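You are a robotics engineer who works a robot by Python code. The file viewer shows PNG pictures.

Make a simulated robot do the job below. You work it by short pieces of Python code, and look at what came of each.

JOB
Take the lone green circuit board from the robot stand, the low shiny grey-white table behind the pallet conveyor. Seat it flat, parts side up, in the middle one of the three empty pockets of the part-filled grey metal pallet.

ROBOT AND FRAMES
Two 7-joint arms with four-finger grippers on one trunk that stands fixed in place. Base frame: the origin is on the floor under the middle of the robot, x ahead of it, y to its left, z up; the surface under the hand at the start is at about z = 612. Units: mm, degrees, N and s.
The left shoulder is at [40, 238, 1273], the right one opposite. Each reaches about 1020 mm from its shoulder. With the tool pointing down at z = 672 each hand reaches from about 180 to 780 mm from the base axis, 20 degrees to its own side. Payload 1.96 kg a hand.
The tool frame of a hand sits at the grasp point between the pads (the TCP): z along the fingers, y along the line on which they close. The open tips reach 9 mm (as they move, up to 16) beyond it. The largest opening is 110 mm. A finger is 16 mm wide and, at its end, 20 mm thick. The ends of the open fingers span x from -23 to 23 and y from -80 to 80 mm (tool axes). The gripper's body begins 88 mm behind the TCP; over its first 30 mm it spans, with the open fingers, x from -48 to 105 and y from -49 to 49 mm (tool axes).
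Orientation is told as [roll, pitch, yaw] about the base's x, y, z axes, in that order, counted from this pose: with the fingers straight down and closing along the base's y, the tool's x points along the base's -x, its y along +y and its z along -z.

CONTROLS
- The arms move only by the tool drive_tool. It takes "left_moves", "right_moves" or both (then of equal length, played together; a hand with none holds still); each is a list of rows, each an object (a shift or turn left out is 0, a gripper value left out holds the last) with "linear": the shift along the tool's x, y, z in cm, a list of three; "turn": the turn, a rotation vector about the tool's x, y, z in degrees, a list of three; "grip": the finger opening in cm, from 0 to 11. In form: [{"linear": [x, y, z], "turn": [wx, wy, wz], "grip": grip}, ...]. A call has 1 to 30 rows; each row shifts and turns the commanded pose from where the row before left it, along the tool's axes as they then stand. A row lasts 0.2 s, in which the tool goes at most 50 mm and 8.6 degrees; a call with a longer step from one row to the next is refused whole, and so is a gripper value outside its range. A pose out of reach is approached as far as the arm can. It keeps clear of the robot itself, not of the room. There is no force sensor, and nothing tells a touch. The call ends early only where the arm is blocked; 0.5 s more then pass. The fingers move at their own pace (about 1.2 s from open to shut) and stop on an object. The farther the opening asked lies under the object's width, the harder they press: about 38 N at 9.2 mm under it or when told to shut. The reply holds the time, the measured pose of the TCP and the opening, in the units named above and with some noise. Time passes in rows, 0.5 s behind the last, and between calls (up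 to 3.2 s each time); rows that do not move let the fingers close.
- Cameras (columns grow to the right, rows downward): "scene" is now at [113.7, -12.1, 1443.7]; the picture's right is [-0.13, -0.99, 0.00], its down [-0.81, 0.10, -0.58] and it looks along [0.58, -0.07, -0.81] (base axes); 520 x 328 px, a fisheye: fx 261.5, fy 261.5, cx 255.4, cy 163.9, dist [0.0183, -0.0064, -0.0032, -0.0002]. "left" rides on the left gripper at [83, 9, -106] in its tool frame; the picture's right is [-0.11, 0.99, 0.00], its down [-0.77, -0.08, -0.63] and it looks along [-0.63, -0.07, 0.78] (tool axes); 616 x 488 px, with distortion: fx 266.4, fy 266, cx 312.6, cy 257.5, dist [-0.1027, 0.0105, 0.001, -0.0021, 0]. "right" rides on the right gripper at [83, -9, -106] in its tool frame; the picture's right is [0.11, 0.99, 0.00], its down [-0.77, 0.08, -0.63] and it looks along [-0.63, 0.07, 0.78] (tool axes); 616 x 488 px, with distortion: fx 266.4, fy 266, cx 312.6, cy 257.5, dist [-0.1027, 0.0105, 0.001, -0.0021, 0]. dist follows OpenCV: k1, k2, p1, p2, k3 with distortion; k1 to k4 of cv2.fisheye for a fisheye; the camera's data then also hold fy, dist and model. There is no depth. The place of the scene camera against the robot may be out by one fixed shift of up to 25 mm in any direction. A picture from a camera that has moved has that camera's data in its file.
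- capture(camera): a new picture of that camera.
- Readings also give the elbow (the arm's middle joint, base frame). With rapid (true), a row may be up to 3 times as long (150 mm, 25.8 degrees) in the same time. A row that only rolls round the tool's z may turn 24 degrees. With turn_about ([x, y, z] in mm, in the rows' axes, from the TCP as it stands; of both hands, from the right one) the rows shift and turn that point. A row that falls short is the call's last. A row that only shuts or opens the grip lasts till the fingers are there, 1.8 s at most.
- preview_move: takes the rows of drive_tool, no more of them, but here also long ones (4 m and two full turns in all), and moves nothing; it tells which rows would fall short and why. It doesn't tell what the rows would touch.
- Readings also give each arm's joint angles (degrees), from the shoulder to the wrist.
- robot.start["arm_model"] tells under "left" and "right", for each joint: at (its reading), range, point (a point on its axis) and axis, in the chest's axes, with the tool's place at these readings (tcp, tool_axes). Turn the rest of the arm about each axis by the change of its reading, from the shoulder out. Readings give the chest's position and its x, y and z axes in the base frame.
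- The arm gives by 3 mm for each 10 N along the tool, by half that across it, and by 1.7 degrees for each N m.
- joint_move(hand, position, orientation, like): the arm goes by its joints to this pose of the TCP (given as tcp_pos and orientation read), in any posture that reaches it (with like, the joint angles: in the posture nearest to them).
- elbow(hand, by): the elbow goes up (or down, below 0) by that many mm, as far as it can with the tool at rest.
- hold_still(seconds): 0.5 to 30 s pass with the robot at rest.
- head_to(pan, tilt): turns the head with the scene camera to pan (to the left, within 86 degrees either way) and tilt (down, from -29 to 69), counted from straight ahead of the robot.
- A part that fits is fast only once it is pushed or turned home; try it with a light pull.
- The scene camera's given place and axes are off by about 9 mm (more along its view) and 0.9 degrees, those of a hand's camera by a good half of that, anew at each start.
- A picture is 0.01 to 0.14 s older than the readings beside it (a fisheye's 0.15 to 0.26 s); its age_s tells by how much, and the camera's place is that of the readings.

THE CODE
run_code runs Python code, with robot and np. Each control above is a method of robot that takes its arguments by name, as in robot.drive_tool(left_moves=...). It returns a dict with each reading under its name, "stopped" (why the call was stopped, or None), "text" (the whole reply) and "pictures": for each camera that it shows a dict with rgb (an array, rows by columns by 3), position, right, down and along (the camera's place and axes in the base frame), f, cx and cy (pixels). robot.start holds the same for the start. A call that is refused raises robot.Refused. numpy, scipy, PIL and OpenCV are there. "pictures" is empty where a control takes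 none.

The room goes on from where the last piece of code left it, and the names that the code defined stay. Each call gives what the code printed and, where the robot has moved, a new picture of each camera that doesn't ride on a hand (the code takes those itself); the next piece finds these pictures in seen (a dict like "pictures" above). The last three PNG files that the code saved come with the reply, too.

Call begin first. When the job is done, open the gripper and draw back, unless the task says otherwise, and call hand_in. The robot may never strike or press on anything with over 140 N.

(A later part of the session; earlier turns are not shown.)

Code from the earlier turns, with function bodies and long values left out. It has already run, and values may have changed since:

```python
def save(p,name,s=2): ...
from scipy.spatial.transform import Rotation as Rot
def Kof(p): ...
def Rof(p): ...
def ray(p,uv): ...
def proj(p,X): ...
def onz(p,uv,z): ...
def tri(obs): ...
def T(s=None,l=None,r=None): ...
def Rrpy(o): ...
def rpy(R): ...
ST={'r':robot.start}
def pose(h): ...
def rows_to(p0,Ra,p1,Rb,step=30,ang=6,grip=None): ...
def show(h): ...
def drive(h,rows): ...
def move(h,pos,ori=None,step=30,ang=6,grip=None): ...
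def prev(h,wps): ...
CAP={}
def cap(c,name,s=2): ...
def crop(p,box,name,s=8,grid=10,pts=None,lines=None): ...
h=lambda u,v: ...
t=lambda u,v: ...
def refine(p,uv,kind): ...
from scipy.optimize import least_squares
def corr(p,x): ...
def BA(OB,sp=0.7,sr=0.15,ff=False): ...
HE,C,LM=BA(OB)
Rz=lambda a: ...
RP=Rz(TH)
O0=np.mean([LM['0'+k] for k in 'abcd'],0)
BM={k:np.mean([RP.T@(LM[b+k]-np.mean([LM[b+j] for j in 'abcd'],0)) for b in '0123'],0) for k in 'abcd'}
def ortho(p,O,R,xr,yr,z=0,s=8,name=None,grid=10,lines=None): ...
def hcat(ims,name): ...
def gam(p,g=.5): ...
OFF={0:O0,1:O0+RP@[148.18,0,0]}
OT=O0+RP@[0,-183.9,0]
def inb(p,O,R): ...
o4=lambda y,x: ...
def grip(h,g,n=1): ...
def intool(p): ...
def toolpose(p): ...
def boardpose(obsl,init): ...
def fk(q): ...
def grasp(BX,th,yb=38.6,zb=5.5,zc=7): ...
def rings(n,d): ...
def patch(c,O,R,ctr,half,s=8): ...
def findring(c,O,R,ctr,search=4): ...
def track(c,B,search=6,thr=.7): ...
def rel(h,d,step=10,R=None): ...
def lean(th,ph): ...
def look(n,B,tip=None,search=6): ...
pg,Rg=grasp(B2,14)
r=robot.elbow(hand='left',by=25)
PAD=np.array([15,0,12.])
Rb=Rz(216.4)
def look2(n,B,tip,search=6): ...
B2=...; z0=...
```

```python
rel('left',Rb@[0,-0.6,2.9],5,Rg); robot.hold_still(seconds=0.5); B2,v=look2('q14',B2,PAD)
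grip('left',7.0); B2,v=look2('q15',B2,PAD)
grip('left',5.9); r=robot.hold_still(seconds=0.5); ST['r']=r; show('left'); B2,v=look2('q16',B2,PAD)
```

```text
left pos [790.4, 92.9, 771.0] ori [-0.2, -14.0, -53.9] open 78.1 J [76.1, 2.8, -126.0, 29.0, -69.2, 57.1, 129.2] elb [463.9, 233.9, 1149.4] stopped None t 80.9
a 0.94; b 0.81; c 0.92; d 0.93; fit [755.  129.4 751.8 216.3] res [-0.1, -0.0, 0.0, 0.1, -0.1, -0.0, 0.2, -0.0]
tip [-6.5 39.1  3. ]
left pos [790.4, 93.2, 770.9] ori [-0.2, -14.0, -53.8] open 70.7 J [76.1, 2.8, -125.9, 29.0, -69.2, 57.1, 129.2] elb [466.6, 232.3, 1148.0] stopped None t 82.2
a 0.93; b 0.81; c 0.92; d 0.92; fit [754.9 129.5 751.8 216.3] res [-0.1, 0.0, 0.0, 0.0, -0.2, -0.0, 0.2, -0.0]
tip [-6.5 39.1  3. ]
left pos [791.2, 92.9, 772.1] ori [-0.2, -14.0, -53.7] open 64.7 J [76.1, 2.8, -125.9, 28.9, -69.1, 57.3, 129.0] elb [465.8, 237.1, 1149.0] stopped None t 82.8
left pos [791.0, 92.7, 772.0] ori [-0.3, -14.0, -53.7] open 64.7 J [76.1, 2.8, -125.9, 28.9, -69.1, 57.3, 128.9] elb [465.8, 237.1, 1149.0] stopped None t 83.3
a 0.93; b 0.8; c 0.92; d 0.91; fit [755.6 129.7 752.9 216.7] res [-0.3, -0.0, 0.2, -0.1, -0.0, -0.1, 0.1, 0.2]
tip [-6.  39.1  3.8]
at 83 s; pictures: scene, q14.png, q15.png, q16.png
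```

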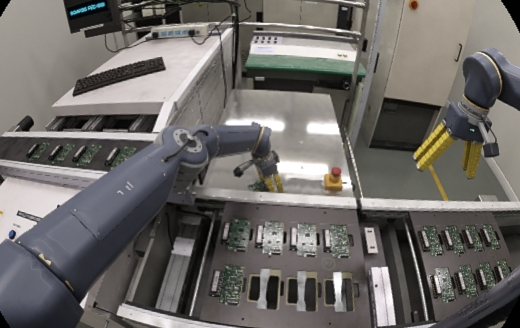

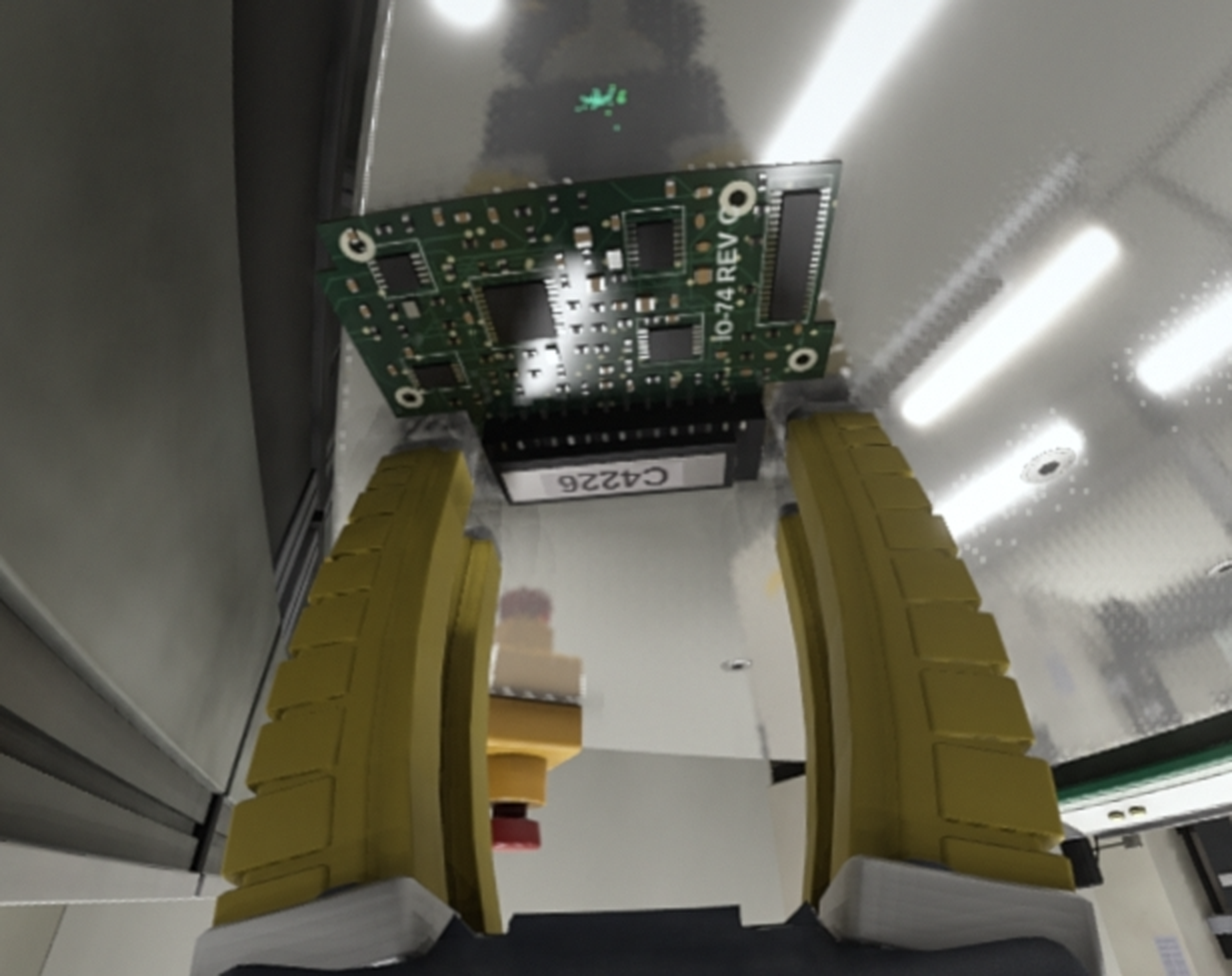

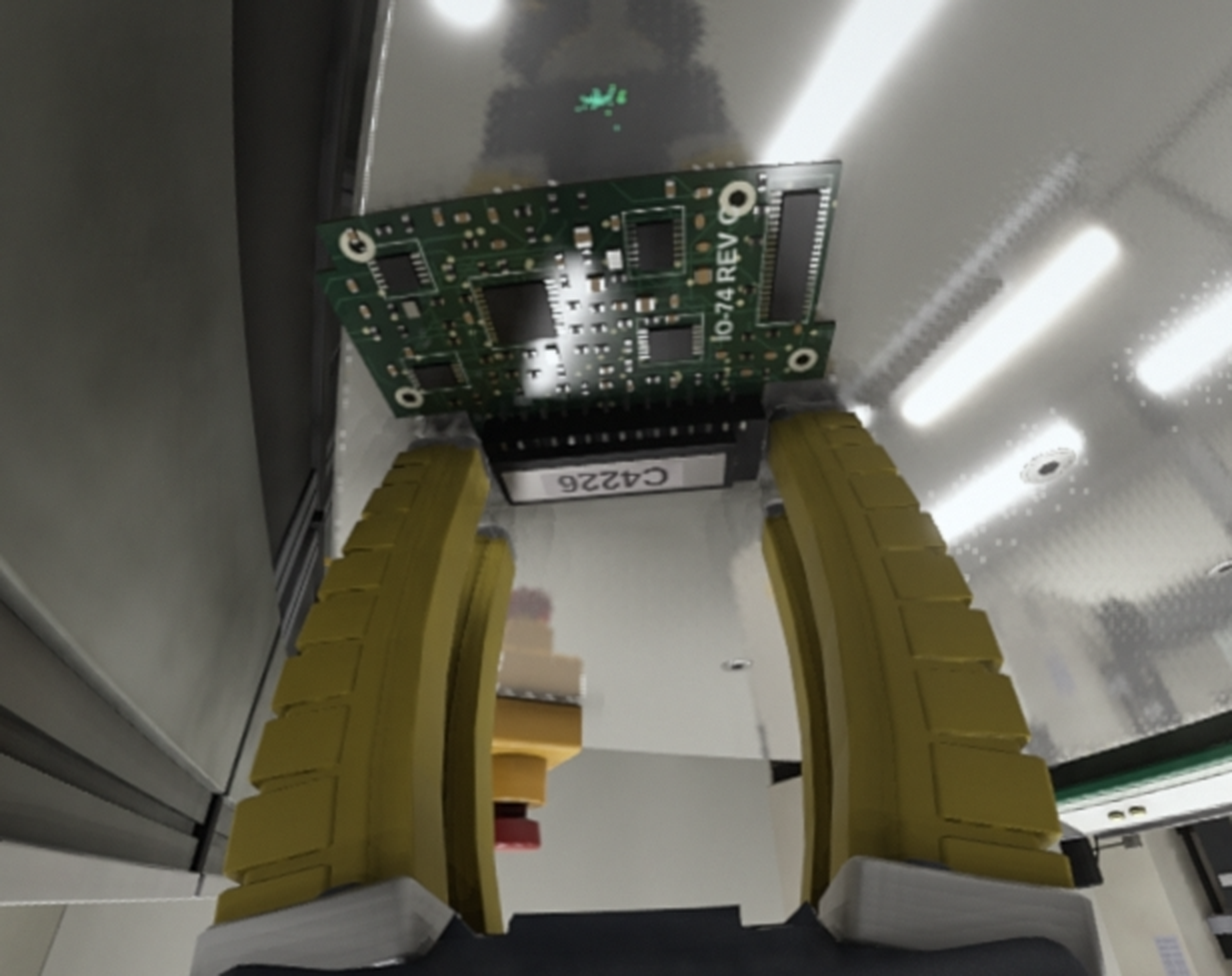

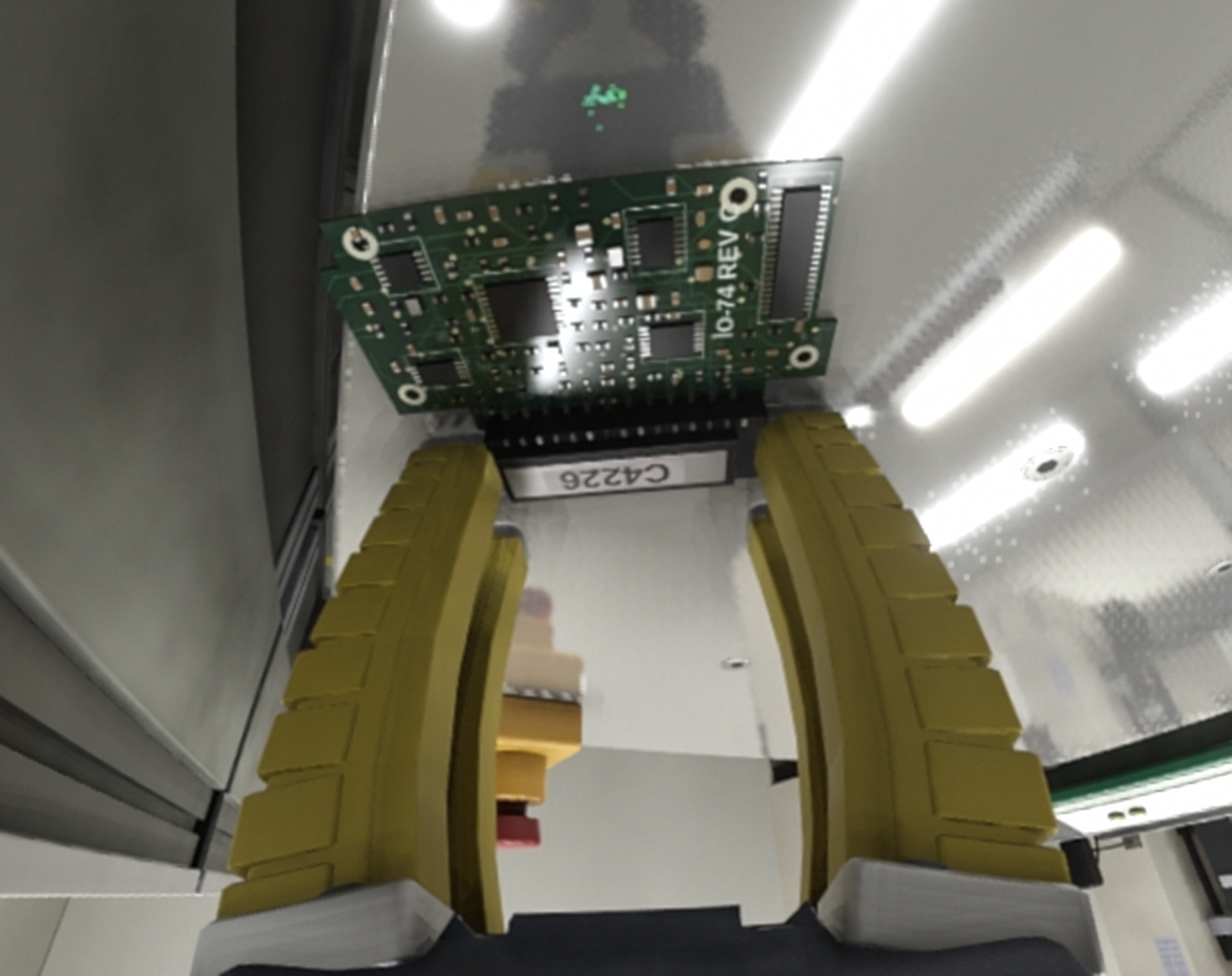

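```python
def pnp(c,O,R,search=5,thr=.65,it=2):
    for _ in range(it):
        o=[]
        for k in 'abcd':
            uv,sc,d=findring(c,O,R,BM[k],search)
            if sc>thr:o.append((BM[k],uv))
        if len(o)<3: print('lost',len(o)); return O,R
        M=np.array([a for a,b in o]);U=np.array([b for a,b in o])
        f=lambda x:(proj(c,O+x[:3]+M@(R@Rot.from_rotvec(x[3:]).as_matrix()).T)-U).ravel()
        s=least_squares(f,np.zeros(6)); O=O+s.x[:3]; R=R@Rot.from_rotvec(s.x[3:]).as_matrix(); search=2
    print('rings',len(o),'res',np.round(s.fun,2).tolist())
    return O,R
t_,R=toolpose(CAP['q16']); HO,HR=pnp(intool(CAP['q16']),R.T@(B2[:3]-t_),R.T@Rz(B2[3])); HO0,HR0=HO.copy(),HR.copy()
def inhand(n):
    global HO,HR
    p=cap('left',n); HO,HR=pnp(intool(p),HO,HR); t_,R=toolpose(p)
    print('in hand',HO,'change',HO-HO0,np.round(Rot.from_matrix(HR0.T@HR).as_rotvec(degrees=True),2).tolist(),'world',t_+R@HO,np.round(Rot.from_matrix(R@HR).as_euler('xyz',degrees=True),2).tolist()); return p
inhand('q16')
rel('left',[0,0,8],3,Rg); r=robot.hold_still(seconds=1); ST['r']=r; inhand('q17');
```

```text
rings 4 res [-0.13, 0.05, 0.06, -0.03, -0.13, -0.08, 0.22, 0.07]
rings 4 res [-0.13, 0.06, 0.06, -0.03, -0.13, -0.08, 0.22, 0.07]
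in hand [53.9 -6.2  6.2] change [-0. -0.  0.] [0.0, -0.0, -0.0] world [755.6 129.7 753. ] [-0.12, 0.25, -143.24]
left pos [790.1, 93.6, 778.4] ori [-0.1, -14.0, -53.7] open 64.7 J [77.2, 3.6, -126.2, 31.2, -69.5, 56.7, 130.6] elb [467.5, 237.9, 1155.9] stopped None t 84.3
rings 4 res [-0.12, 0.05, 0.05, -0.03, -0.12, -0.07, 0.2, 0.06]
in hand [53.9 -6.3  6.3] change [-0. -0.  0.] [-0.0, 0.06, 0.01] world [755.6 129.6 758.8] [-0.04, 0.45, -143.26]
at 85 s; pictures: scene, q16.png, q17.png
```

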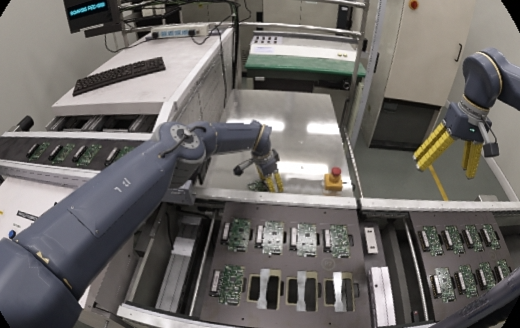

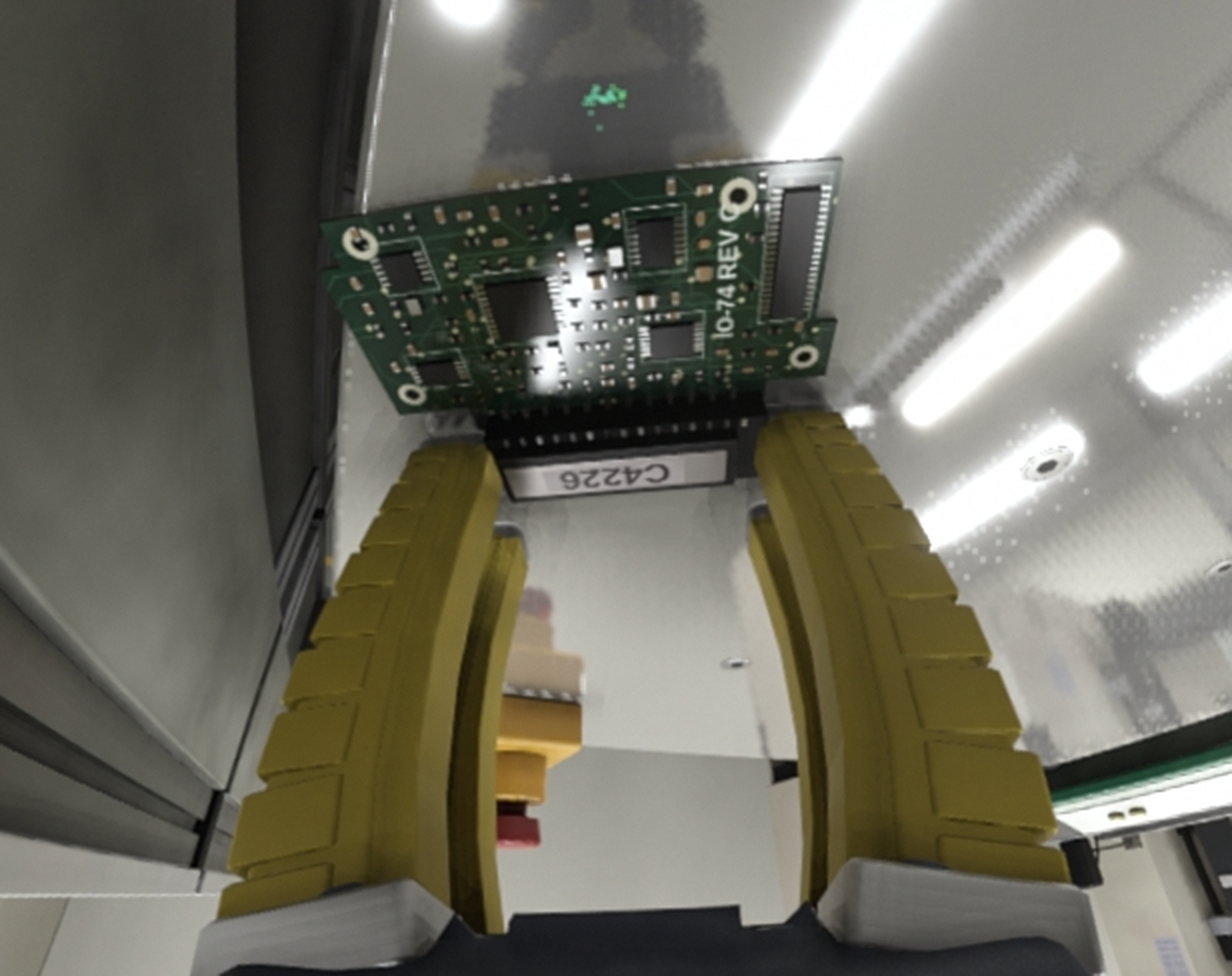

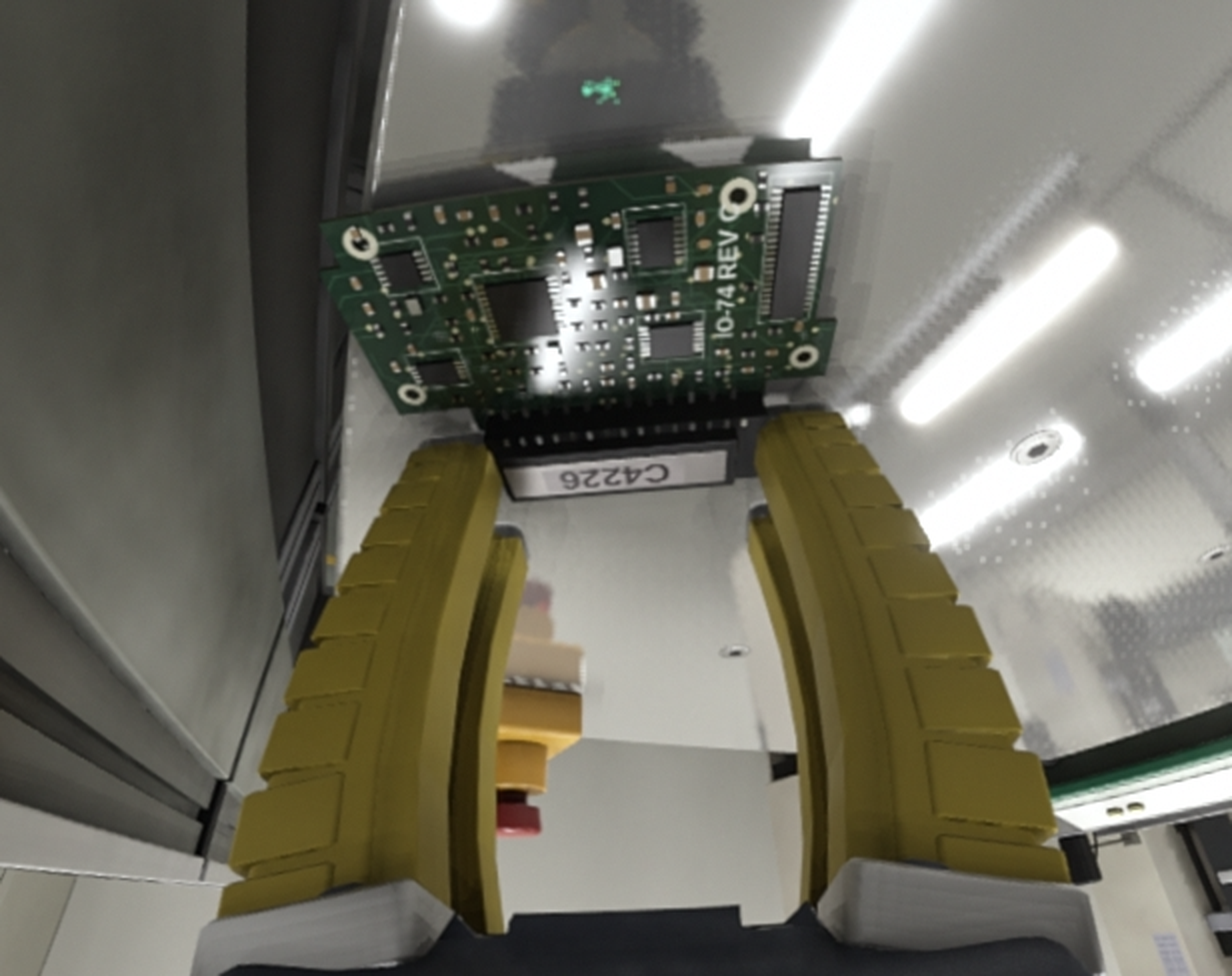

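```python
rel('left',[5,-10,60],12,Rg)
rel('left',[0,-40,100],15,Rg); inhand('q18')
RT=RP@HR.T; PT=OT-RT@HO; print(OT,PT,rpy(RT))
prev('left',[([640,20,940],[0,-14,290]),([560,10,940],[0,-14,200]),([480,0,940],[0,-14,110]),(PT+[0,0,50],RT),(PT,RT)]);
```

```text
left pos [795.2, 83.9, 838.4] ori [-0.1, -14.0, -53.7] open 64.7 J [84.1, 5.6, -127.2, 39.9, -70.7, 57.8, 135.9] elb [480.4, 253.7, 1206.5] stopped None t 86.9
left pos [794.5, 43.5, 939.4] ori [-0.1, -14.0, -53.7] open 64.7 J [93.8, 4.9, -127.5, 47.8, -71.4, 62.2, 141.8] elb [486.3, 250.1, 1283.3] stopped None t 89.0
rings 4 res [-0.09, 0.03, 0.04, -0.01, -0.1, -0.07, 0.17, 0.06]
in hand [53.9 -6.3  6.3] change [-0.  -0.   0.1] [-0.03, 0.07, 0.01] world [759.2  79.7 919.1] [-0.1, 0.47, -143.25]
[387.9 -64.1 849. ] [376.8 -14.2 868.2] [ -0.6 -14.1  95.4]
every row is in reach
at 89 s; pictures: scene, q18.png
```

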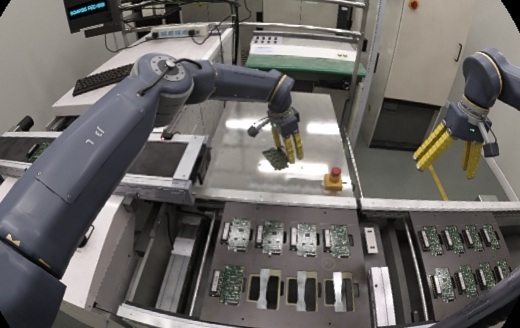

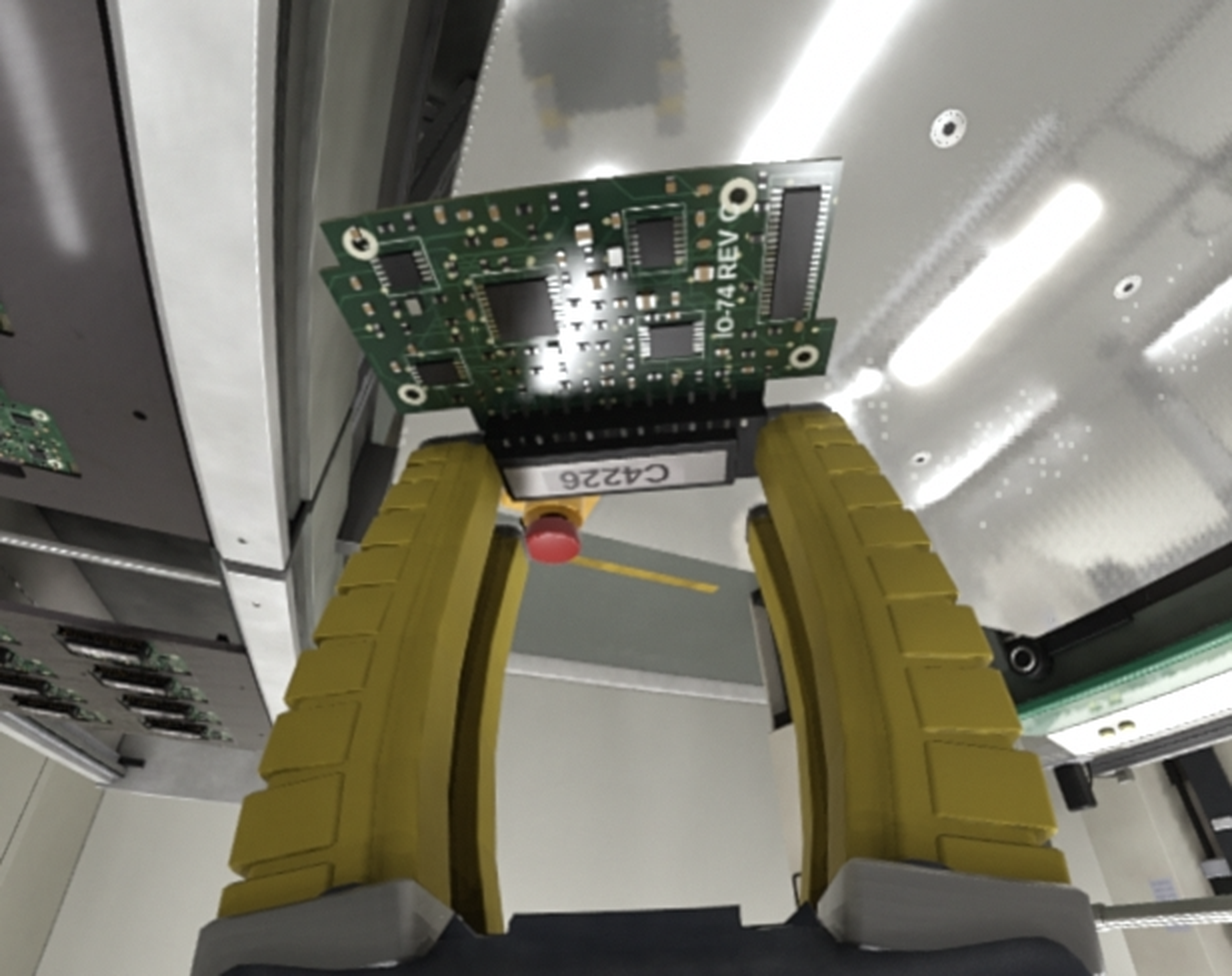

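```python
move('left',[640,20,940],[0,-14,290],step=15,ang=4)
move('left',[560,10,940],[0,-14,200],step=15,ang=5); inhand('q19')
print(fk(ST['r']['left_joint angles'])[2])
```

```text
left pos [639.1, 18.4, 937.8] ori [0.1, -13.9, -69.9] open 64.7 J [103.9, 12.6, -131.6, 88.0, -81.5, 46.0, 161.0] elb [471.0, 310.3, 1357.1] stopped None t 91.6
left pos [560.8, 10.6, 942.2] ori [0.0, -13.9, -160.2] open 64.7 J [100.7, 10.8, -125.0, 87.1, -78.8, 70.1, 61.0] elb [472.9, 294.9, 1338.0] stopped None t 95.8
rings 4 res [-0.07, 0.02, 0.03, 0.01, -0.09, -0.08, 0.16, 0.06]
in hand [53.9 -6.2  6.3] change [0.  0.  0.1] [-0.04, 0.07, 0.0] world [606.8  33.8 922.4] [-0.18, 0.67, 110.32]
[[  40.   161.1 1273. ]
 [  40.   238.3 1273. ]
 [ 168.2  263.2 1297.3]
 [ 475.6  294.6 1336.1]
 [ 540.7  214.9 1285.3]
 [ 612.1   29.4 1162.5]
 [ 599.6   24.9 1109.2]]
at 96 s; pictures: scene, q19.png
```

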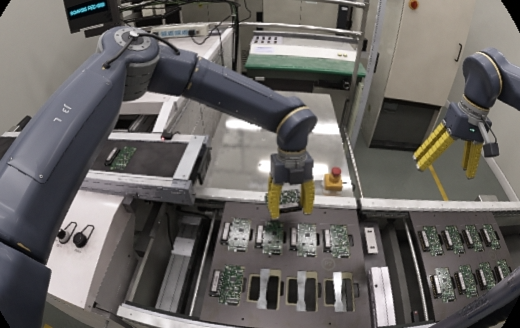

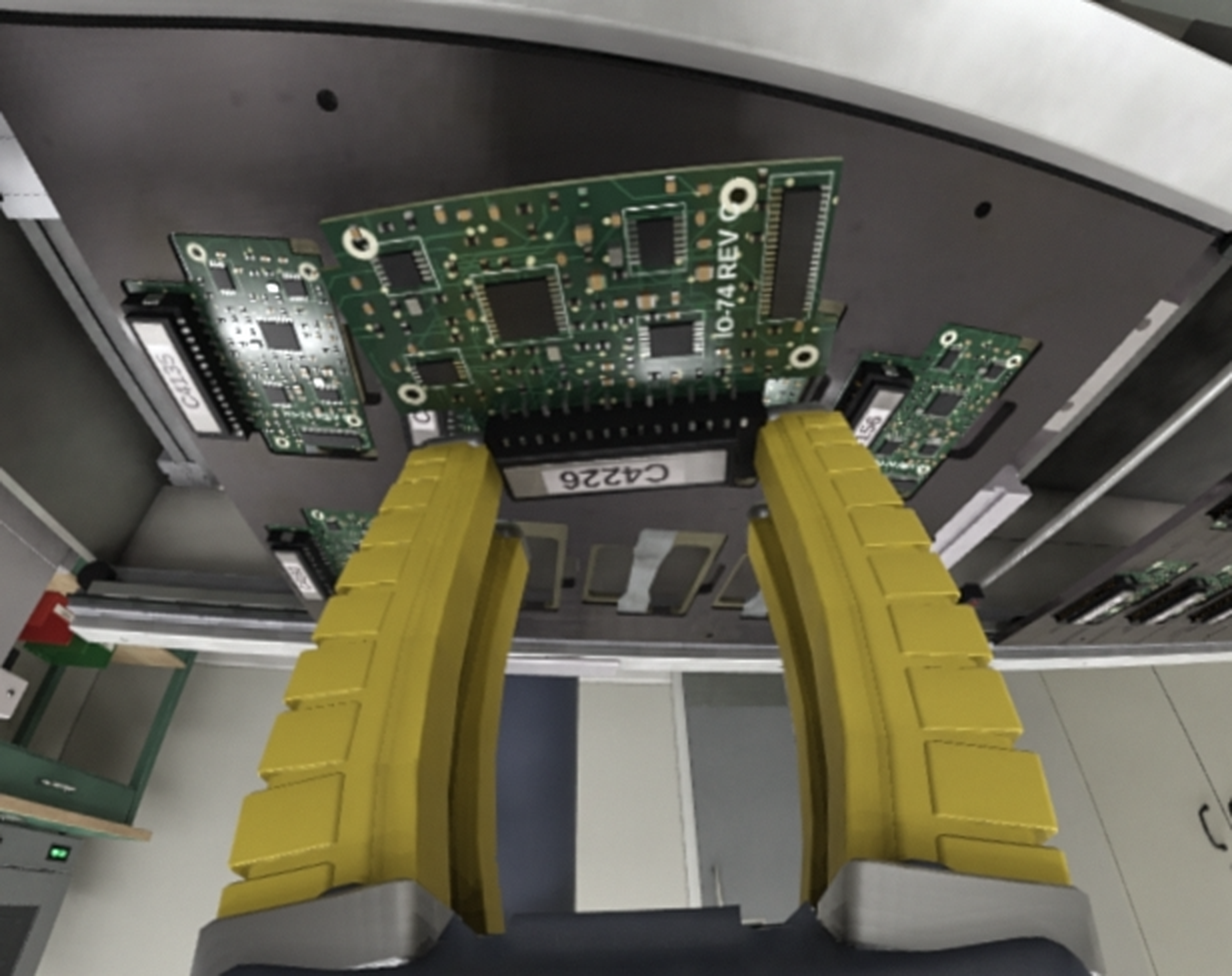

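```python
move('left',[470,0,940],[0,-14,115],step=15,ang=5)
RT=RP@HR.T; PT=OT-RT@HO
move('left',PT+[0,0,40],RT,step=12,ang=4); p=inhand('q20')
print(fk(ST['r']['left_joint angles'])[2])
robot.head_to(pan=-5,tilt=60); cap('scene','s5',3)
pock=np.array([[-56.5,-24.8],[-56.5,26],[-42.5,26],[-42.5,51.8],[32.2,51.8],[32.2,26],[50.2,26],[50.2,-24.8],[-56.5,-24.8]])
def dense(poly,z): return np.concatenate([np.linspace(np.r_[a,z],np.r_[b,z],12) for a,b in zip(poly[:-1],poly[1:])])
def overlay(c,name):
    ls=[proj(c,O0+(dense(pock,1.3)+[0,-91.94*i,0])@RP.T) for i in range(4)]
    crop(c,(0,0,616,300),name,2,0,pts=proj(c,np.array(list(LM.values()))),lines=ls)
overlay(corr(p,HE),'a.png')
```

```text
left pos [470.7, -0.7, 937.9] ori [-0.1, -14.1, 115.2] open 64.7 J [106.7, 0.3, -129.4, 102.6, -91.8, 72.8, 2.9] elb [471.7, 216.2, 1379.3] stopped None t 99.6
left pos [375.2, -13.5, 909.1] ori [-0.3, -14.1, 95.6] open 64.7 J [105.9, -6.6, -130.3, 116.1, -103.1, 68.0, 9.5] elb [464.7, 166.0, 1371.7] stopped None t 101.8
rings 3 res [-0.0, -0.0, 0.0, 0.0, -0.0, -0.0]
in hand [54.  -6.2  6.3] change [ 0.1 -0.   0.1] [-0.08, 0.13, 0.01] world [387.1 -63.8 888.8] [-0.14, 0.29, 6.04]
[[  40.   161.1 1273. ]
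 [  40.   238.3 1273. ]
 [ 166.9  223.  1309.2]
 [ 465.8  162.4 1372.1]
 [ 458.5   78.7 1293.9]
 [ 379.9  -68.4 1130.3]
 [ 379.   -54.9 1077. ]]
at 103 s; pictures: scene, q20.png, s5.png, a.png
```

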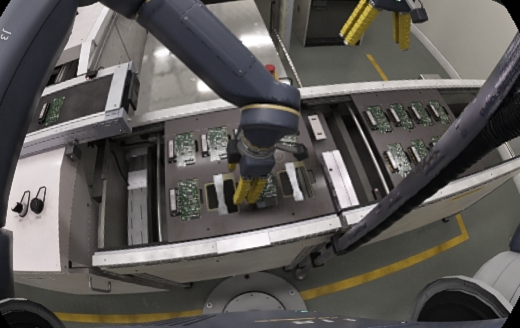

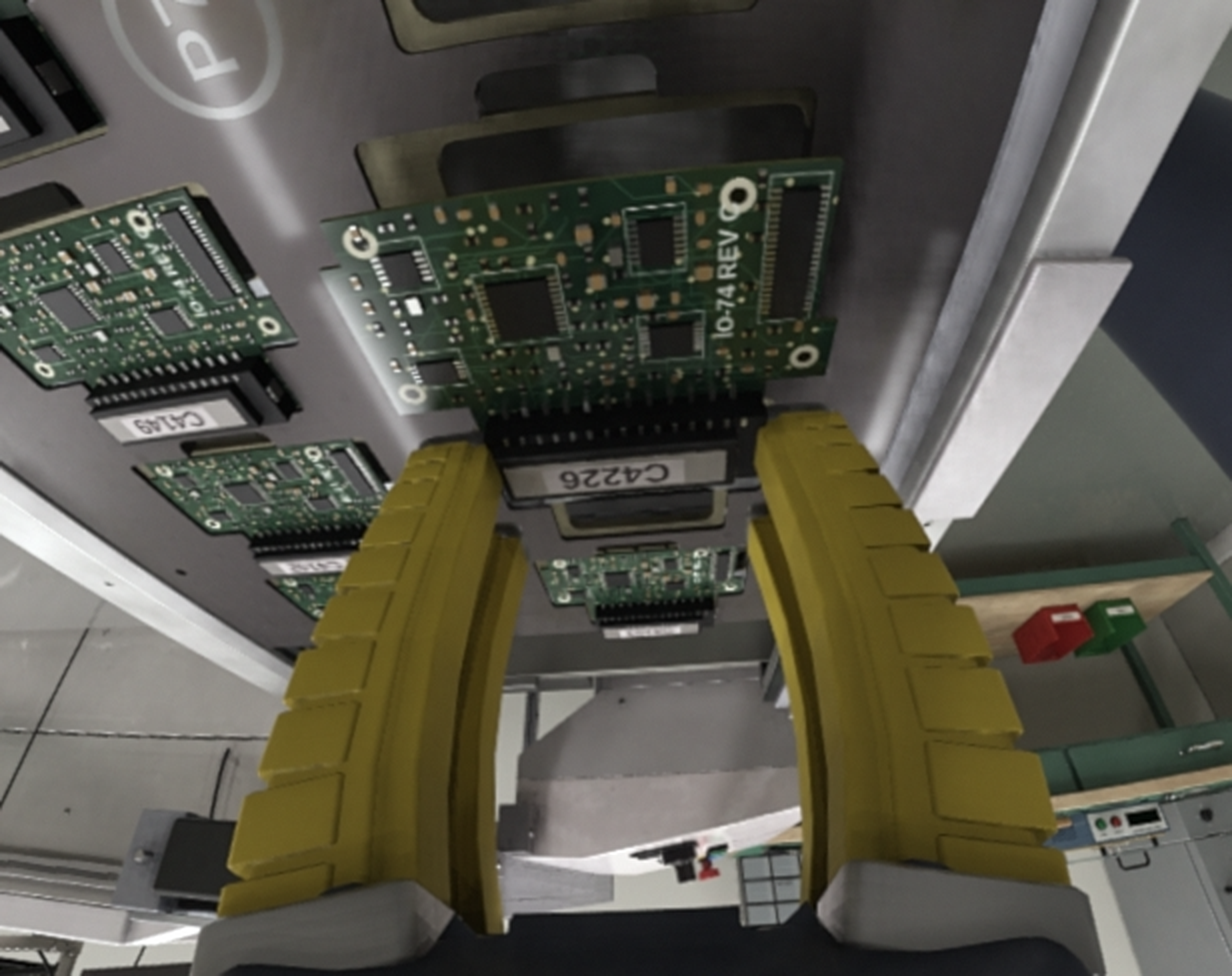

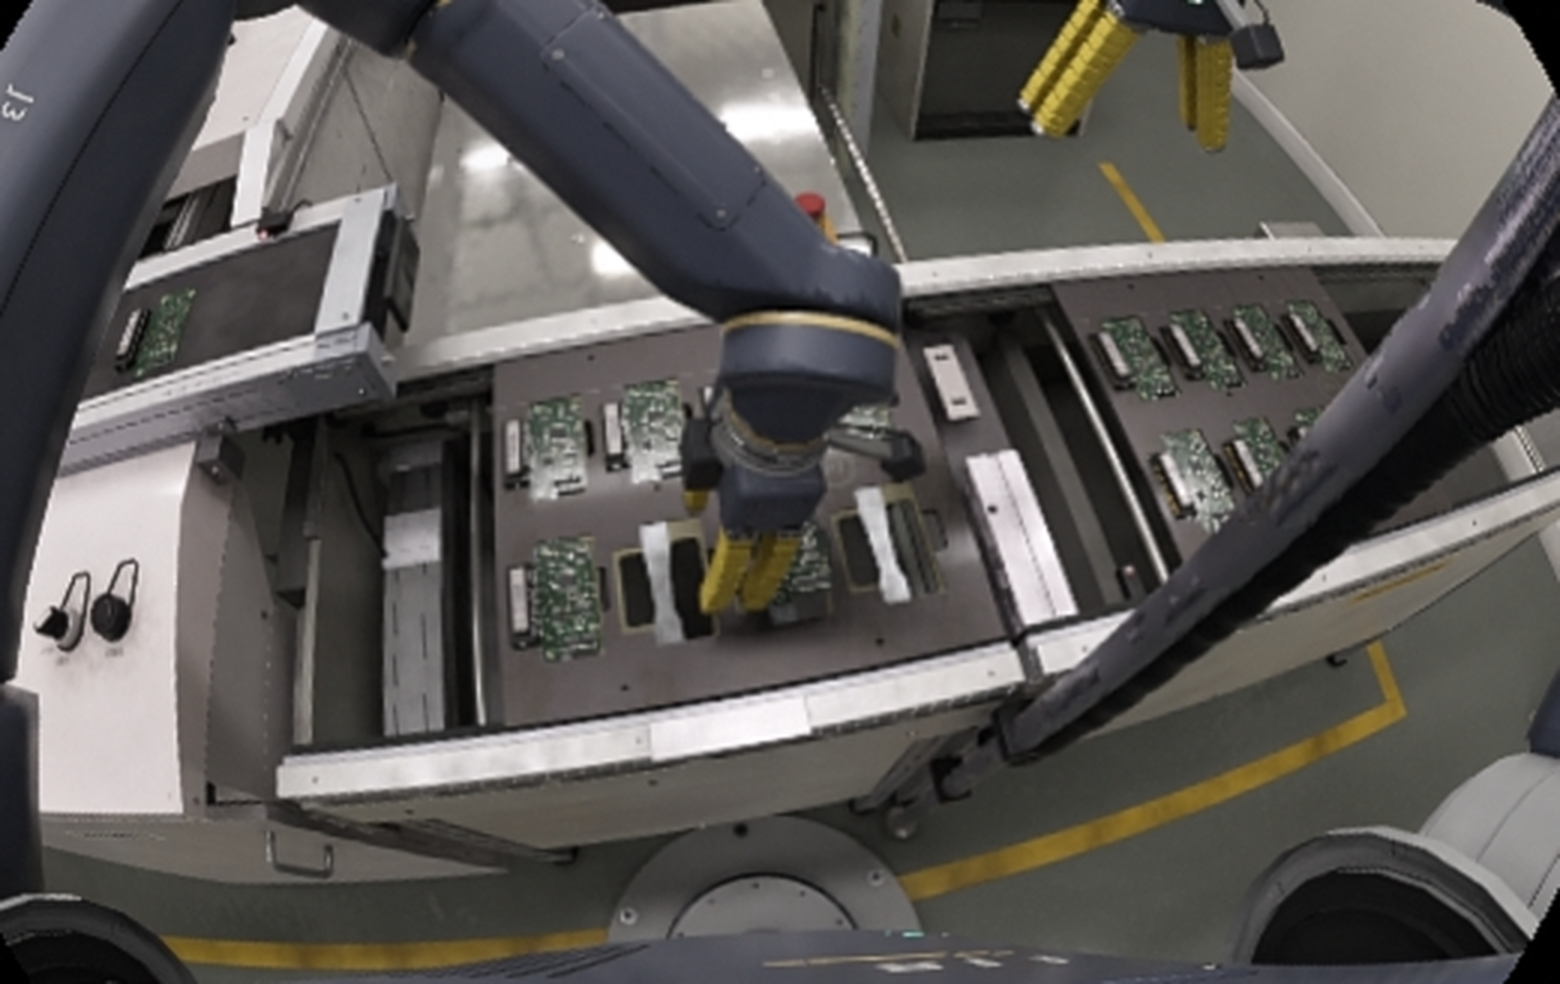

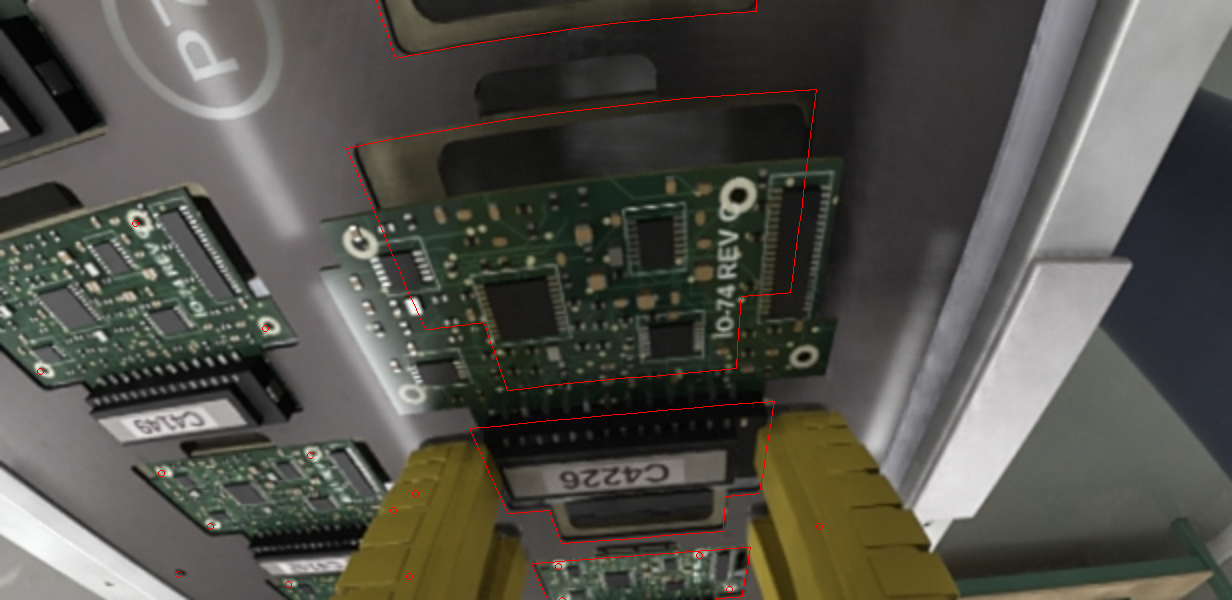

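```python
RINGS=[OFF[i]+RP@BM[k] for i in range(5) for k in 'abcd']
def localize(p,verbose=True):
    c=corr(p,HE)
    for it in range(2):
        o=[]
        for X in RINGS:
            cc=(X-c['position'])@Rof(c)
            if cc[2]<20 or abs(cc[0]/cc[2])>1.35 or abs(cc[1]/cc[2])>1.1: continue
            uv=proj(c,X)
            if not(6<uv[0]<610 and 6<uv[1]<482): continue
            uv2,sc,d=findring(c,X,RP,np.zeros(3),2.5 if it==0 else 1.5)
            if sc>.68:o.append((X,uv2))
        X=np.array([a for a,b in o]);U=np.array([b for a,b in o]); c0=corr(p,HE)
        s=least_squares(lambda x:np.r_[((proj(corr(c0,x),X)-U)/.2).ravel(),x[:3]/1.2,x[3:]/.2],np.zeros(6),loss='soft_l1',f_scale=1.5)
        c=corr(c0,s.x)
    if verbose: print('loc n',len(o),'dx',np.round(s.x,2).tolist(),'rms',round(float(np.sqrt(np.mean(s.fun[:-6]**2))*.2),2))
    return c
def offset(n):
    global HO,HR
    p=cap('left',n); ct=intool(p); HO,HR=pnp(ct,HO,HR); c=localize(p)
    Rt=Rof(c)@Rof(ct).T; tt=c['position']-Rt@ct['position']
    Ob=tt+Rt@HO; Rb_=Rt@HR; e=RP.T@(Ob-OT); er=Rot.from_matrix(RP.T@Rb_).as_rotvec(degrees=True)
    print('board vs seat',np.round(e,2).tolist(),'rot',np.round(er,2).tolist(),'slip',np.round(HO-HO0,2).tolist())
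    return c,tt,Rt,Ob,Rb_
def servo(st,dz,rot=True,step=5):
    c,tt,Rt,Ob,Rb_=st
    Rn=(RP@Rb_.T@Rt) if rot else Rt
    pn=OT+[0,0,dz]-Rn@HO
    drive('left',rows_to(tt,Rt,pn,Rn,step,2)); ST['r']=robot.hold_still(seconds=0.5); show('left')
st=offset('q21'); servo(st,9,step=6); st=offset('q22')
ortho(st[0],OT,RP,(-70,65),(-45,60),z=1.3,s=7,name='a.png',lines=[dense(pock,0)]);
```

```text
rings 4 res [-0.08, 0.03, 0.03, -0.01, -0.09, -0.06, 0.15, 0.05]
loc n 10 dx [-0.47, 1.06, -0.69, -0.03, 0.02, -0.02] rms 0.06
board vs seat [-0.43, 0.9, 41.38] rot [-0.05, 0.16, 0.24] slip [0.07, 0.0, 0.08]
left pos [377.0, -13.7, 877.0] ori [-0.9, -14.0, 95.1] open 64.7 J [101.5, -7.0, -131.6, 114.1, -107.8, 68.8, 10.7] elb [473.2, 158.4, 1339.3] stopped None t 105.0
rings 3 res [0.0, -0.0, 0.0, 0.0, -0.0, 0.0]
loc n 6 dx [-0.66, -0.04, 0.41, 0.06, 0.04, -0.06] rms 0.07
board vs seat [0.53, -0.51, 8.86] rot [-0.2, -0.15, -0.26] slip [0.06, 0.0, 0.12]
at 105 s; pictures: scene, q21.png, q22.png, a.png
```

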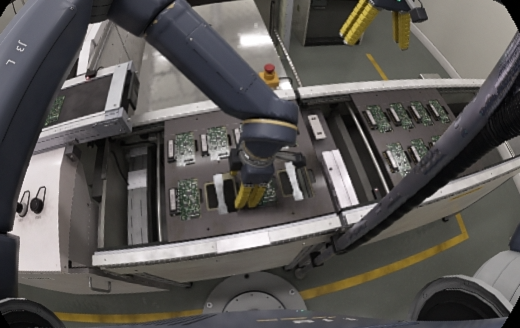

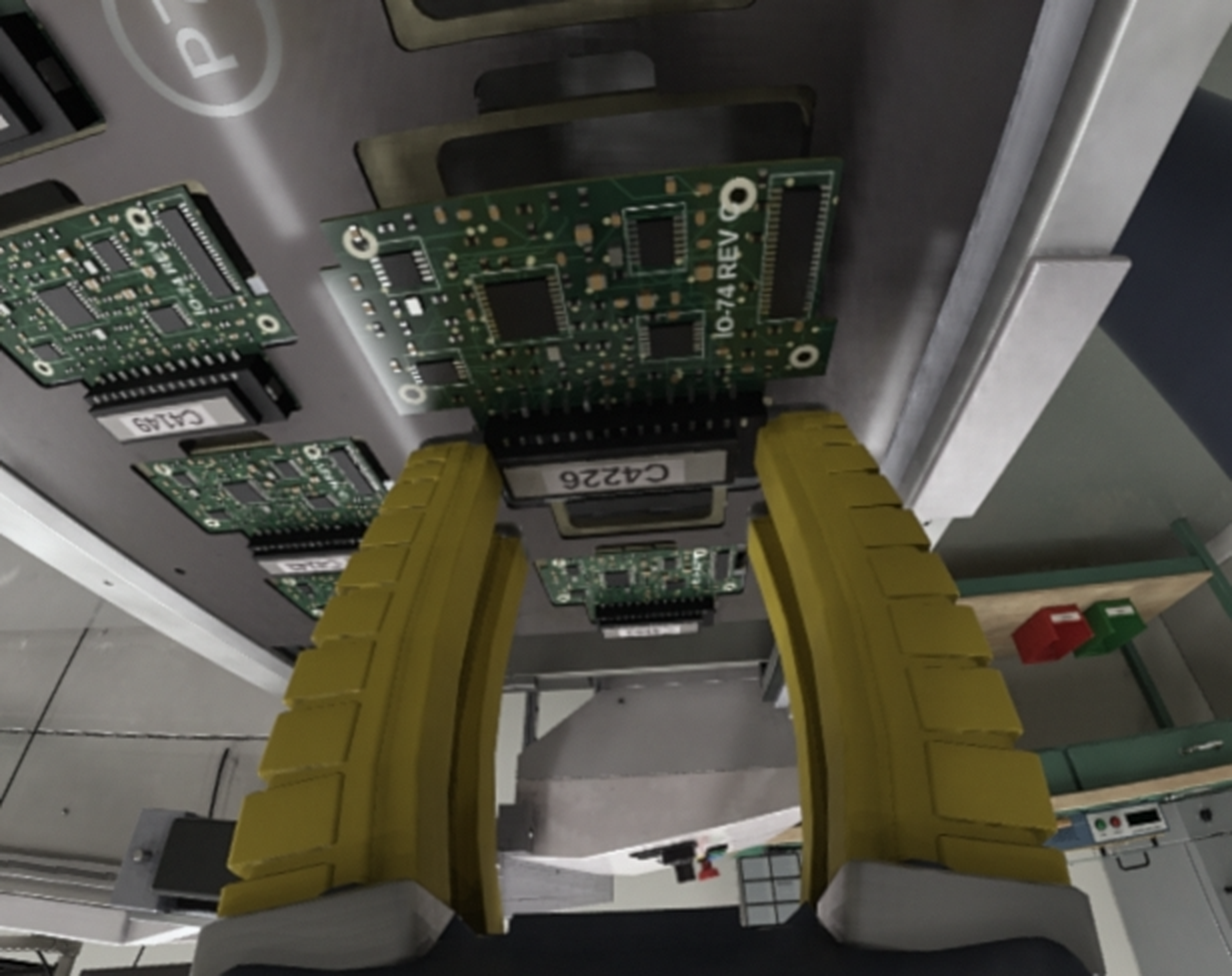

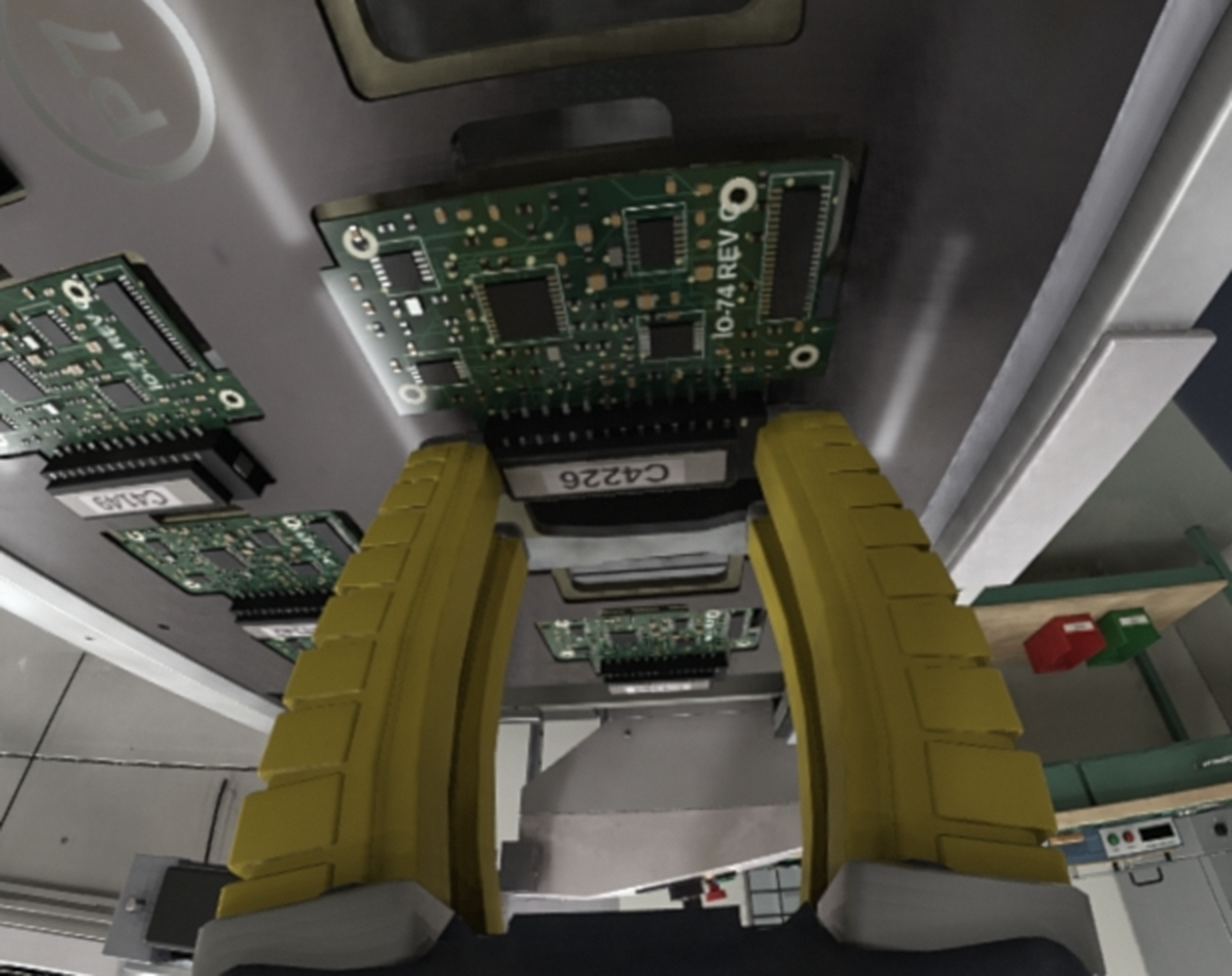

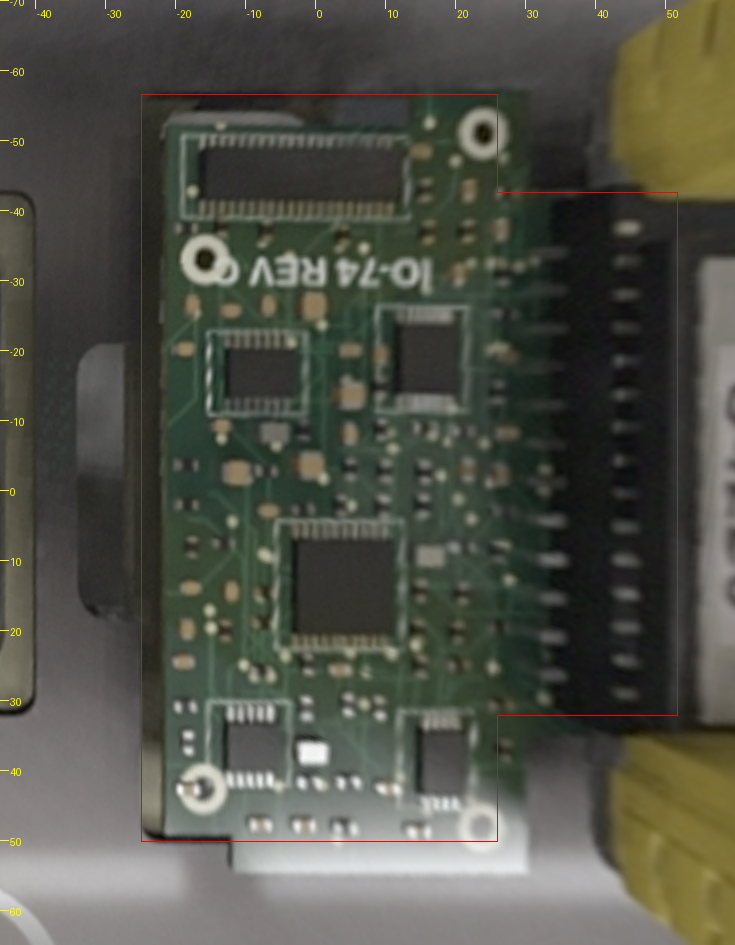

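```python
servo(st,4.5,step=2); st=offset('q22')
e=RP.T@(st[3]-OT)
if np.abs(e[:2]).max()>.3:
    servo(st,4.2,rot=False,step=2); st=offset('q22')
ortho(st[0],OT,RP,(-70,65),(-45,60),z=1.3,s=7,name='a.png',lines=[dense(pock,0)]);
```

```text
left pos [376.5, -14.4, 873.4] ori [-0.6, -14.2, 95.4] open 64.7 J [101.0, -7.1, -131.8, 113.8, -107.8, 68.7, 10.8] elb [474.3, 158.3, 1335.2] stopped None t 106.6
rings 3 res [-0.0, 0.0, 0.0, 0.0, 0.0, 0.0]
loc n 6 dx [-0.77, -0.98, 0.05, 0.02, 0.16, 0.05] rms 0.11
board vs seat [-0.36, -0.2, 4.53] rot [-0.03, 0.17, 0.04] slip [0.07, 0.0, 0.13]
left pos [376.5, -14.5, 873.4] ori [-0.6, -14.2, 95.4] open 64.7 J [101.0, -7.1, -131.8, 113.8, -107.8, 68.7, 10.8] elb [474.3, 158.3, 1335.2] stopped None t 107.3
rings 3 res [0.0, -0.0, 0.0, 0.0, 0.0, -0.0]
loc n 5 dx [-0.68, -0.99, 0.04, 0.05, 0.15, 0.01] rms 0.06
board vs seat [-0.41, -0.26, 4.5] rot [-0.02, 0.09, 0.05] slip [0.06, 0.0, 0.13]
at 107 s; pictures: scene, q22.png, a.png
```

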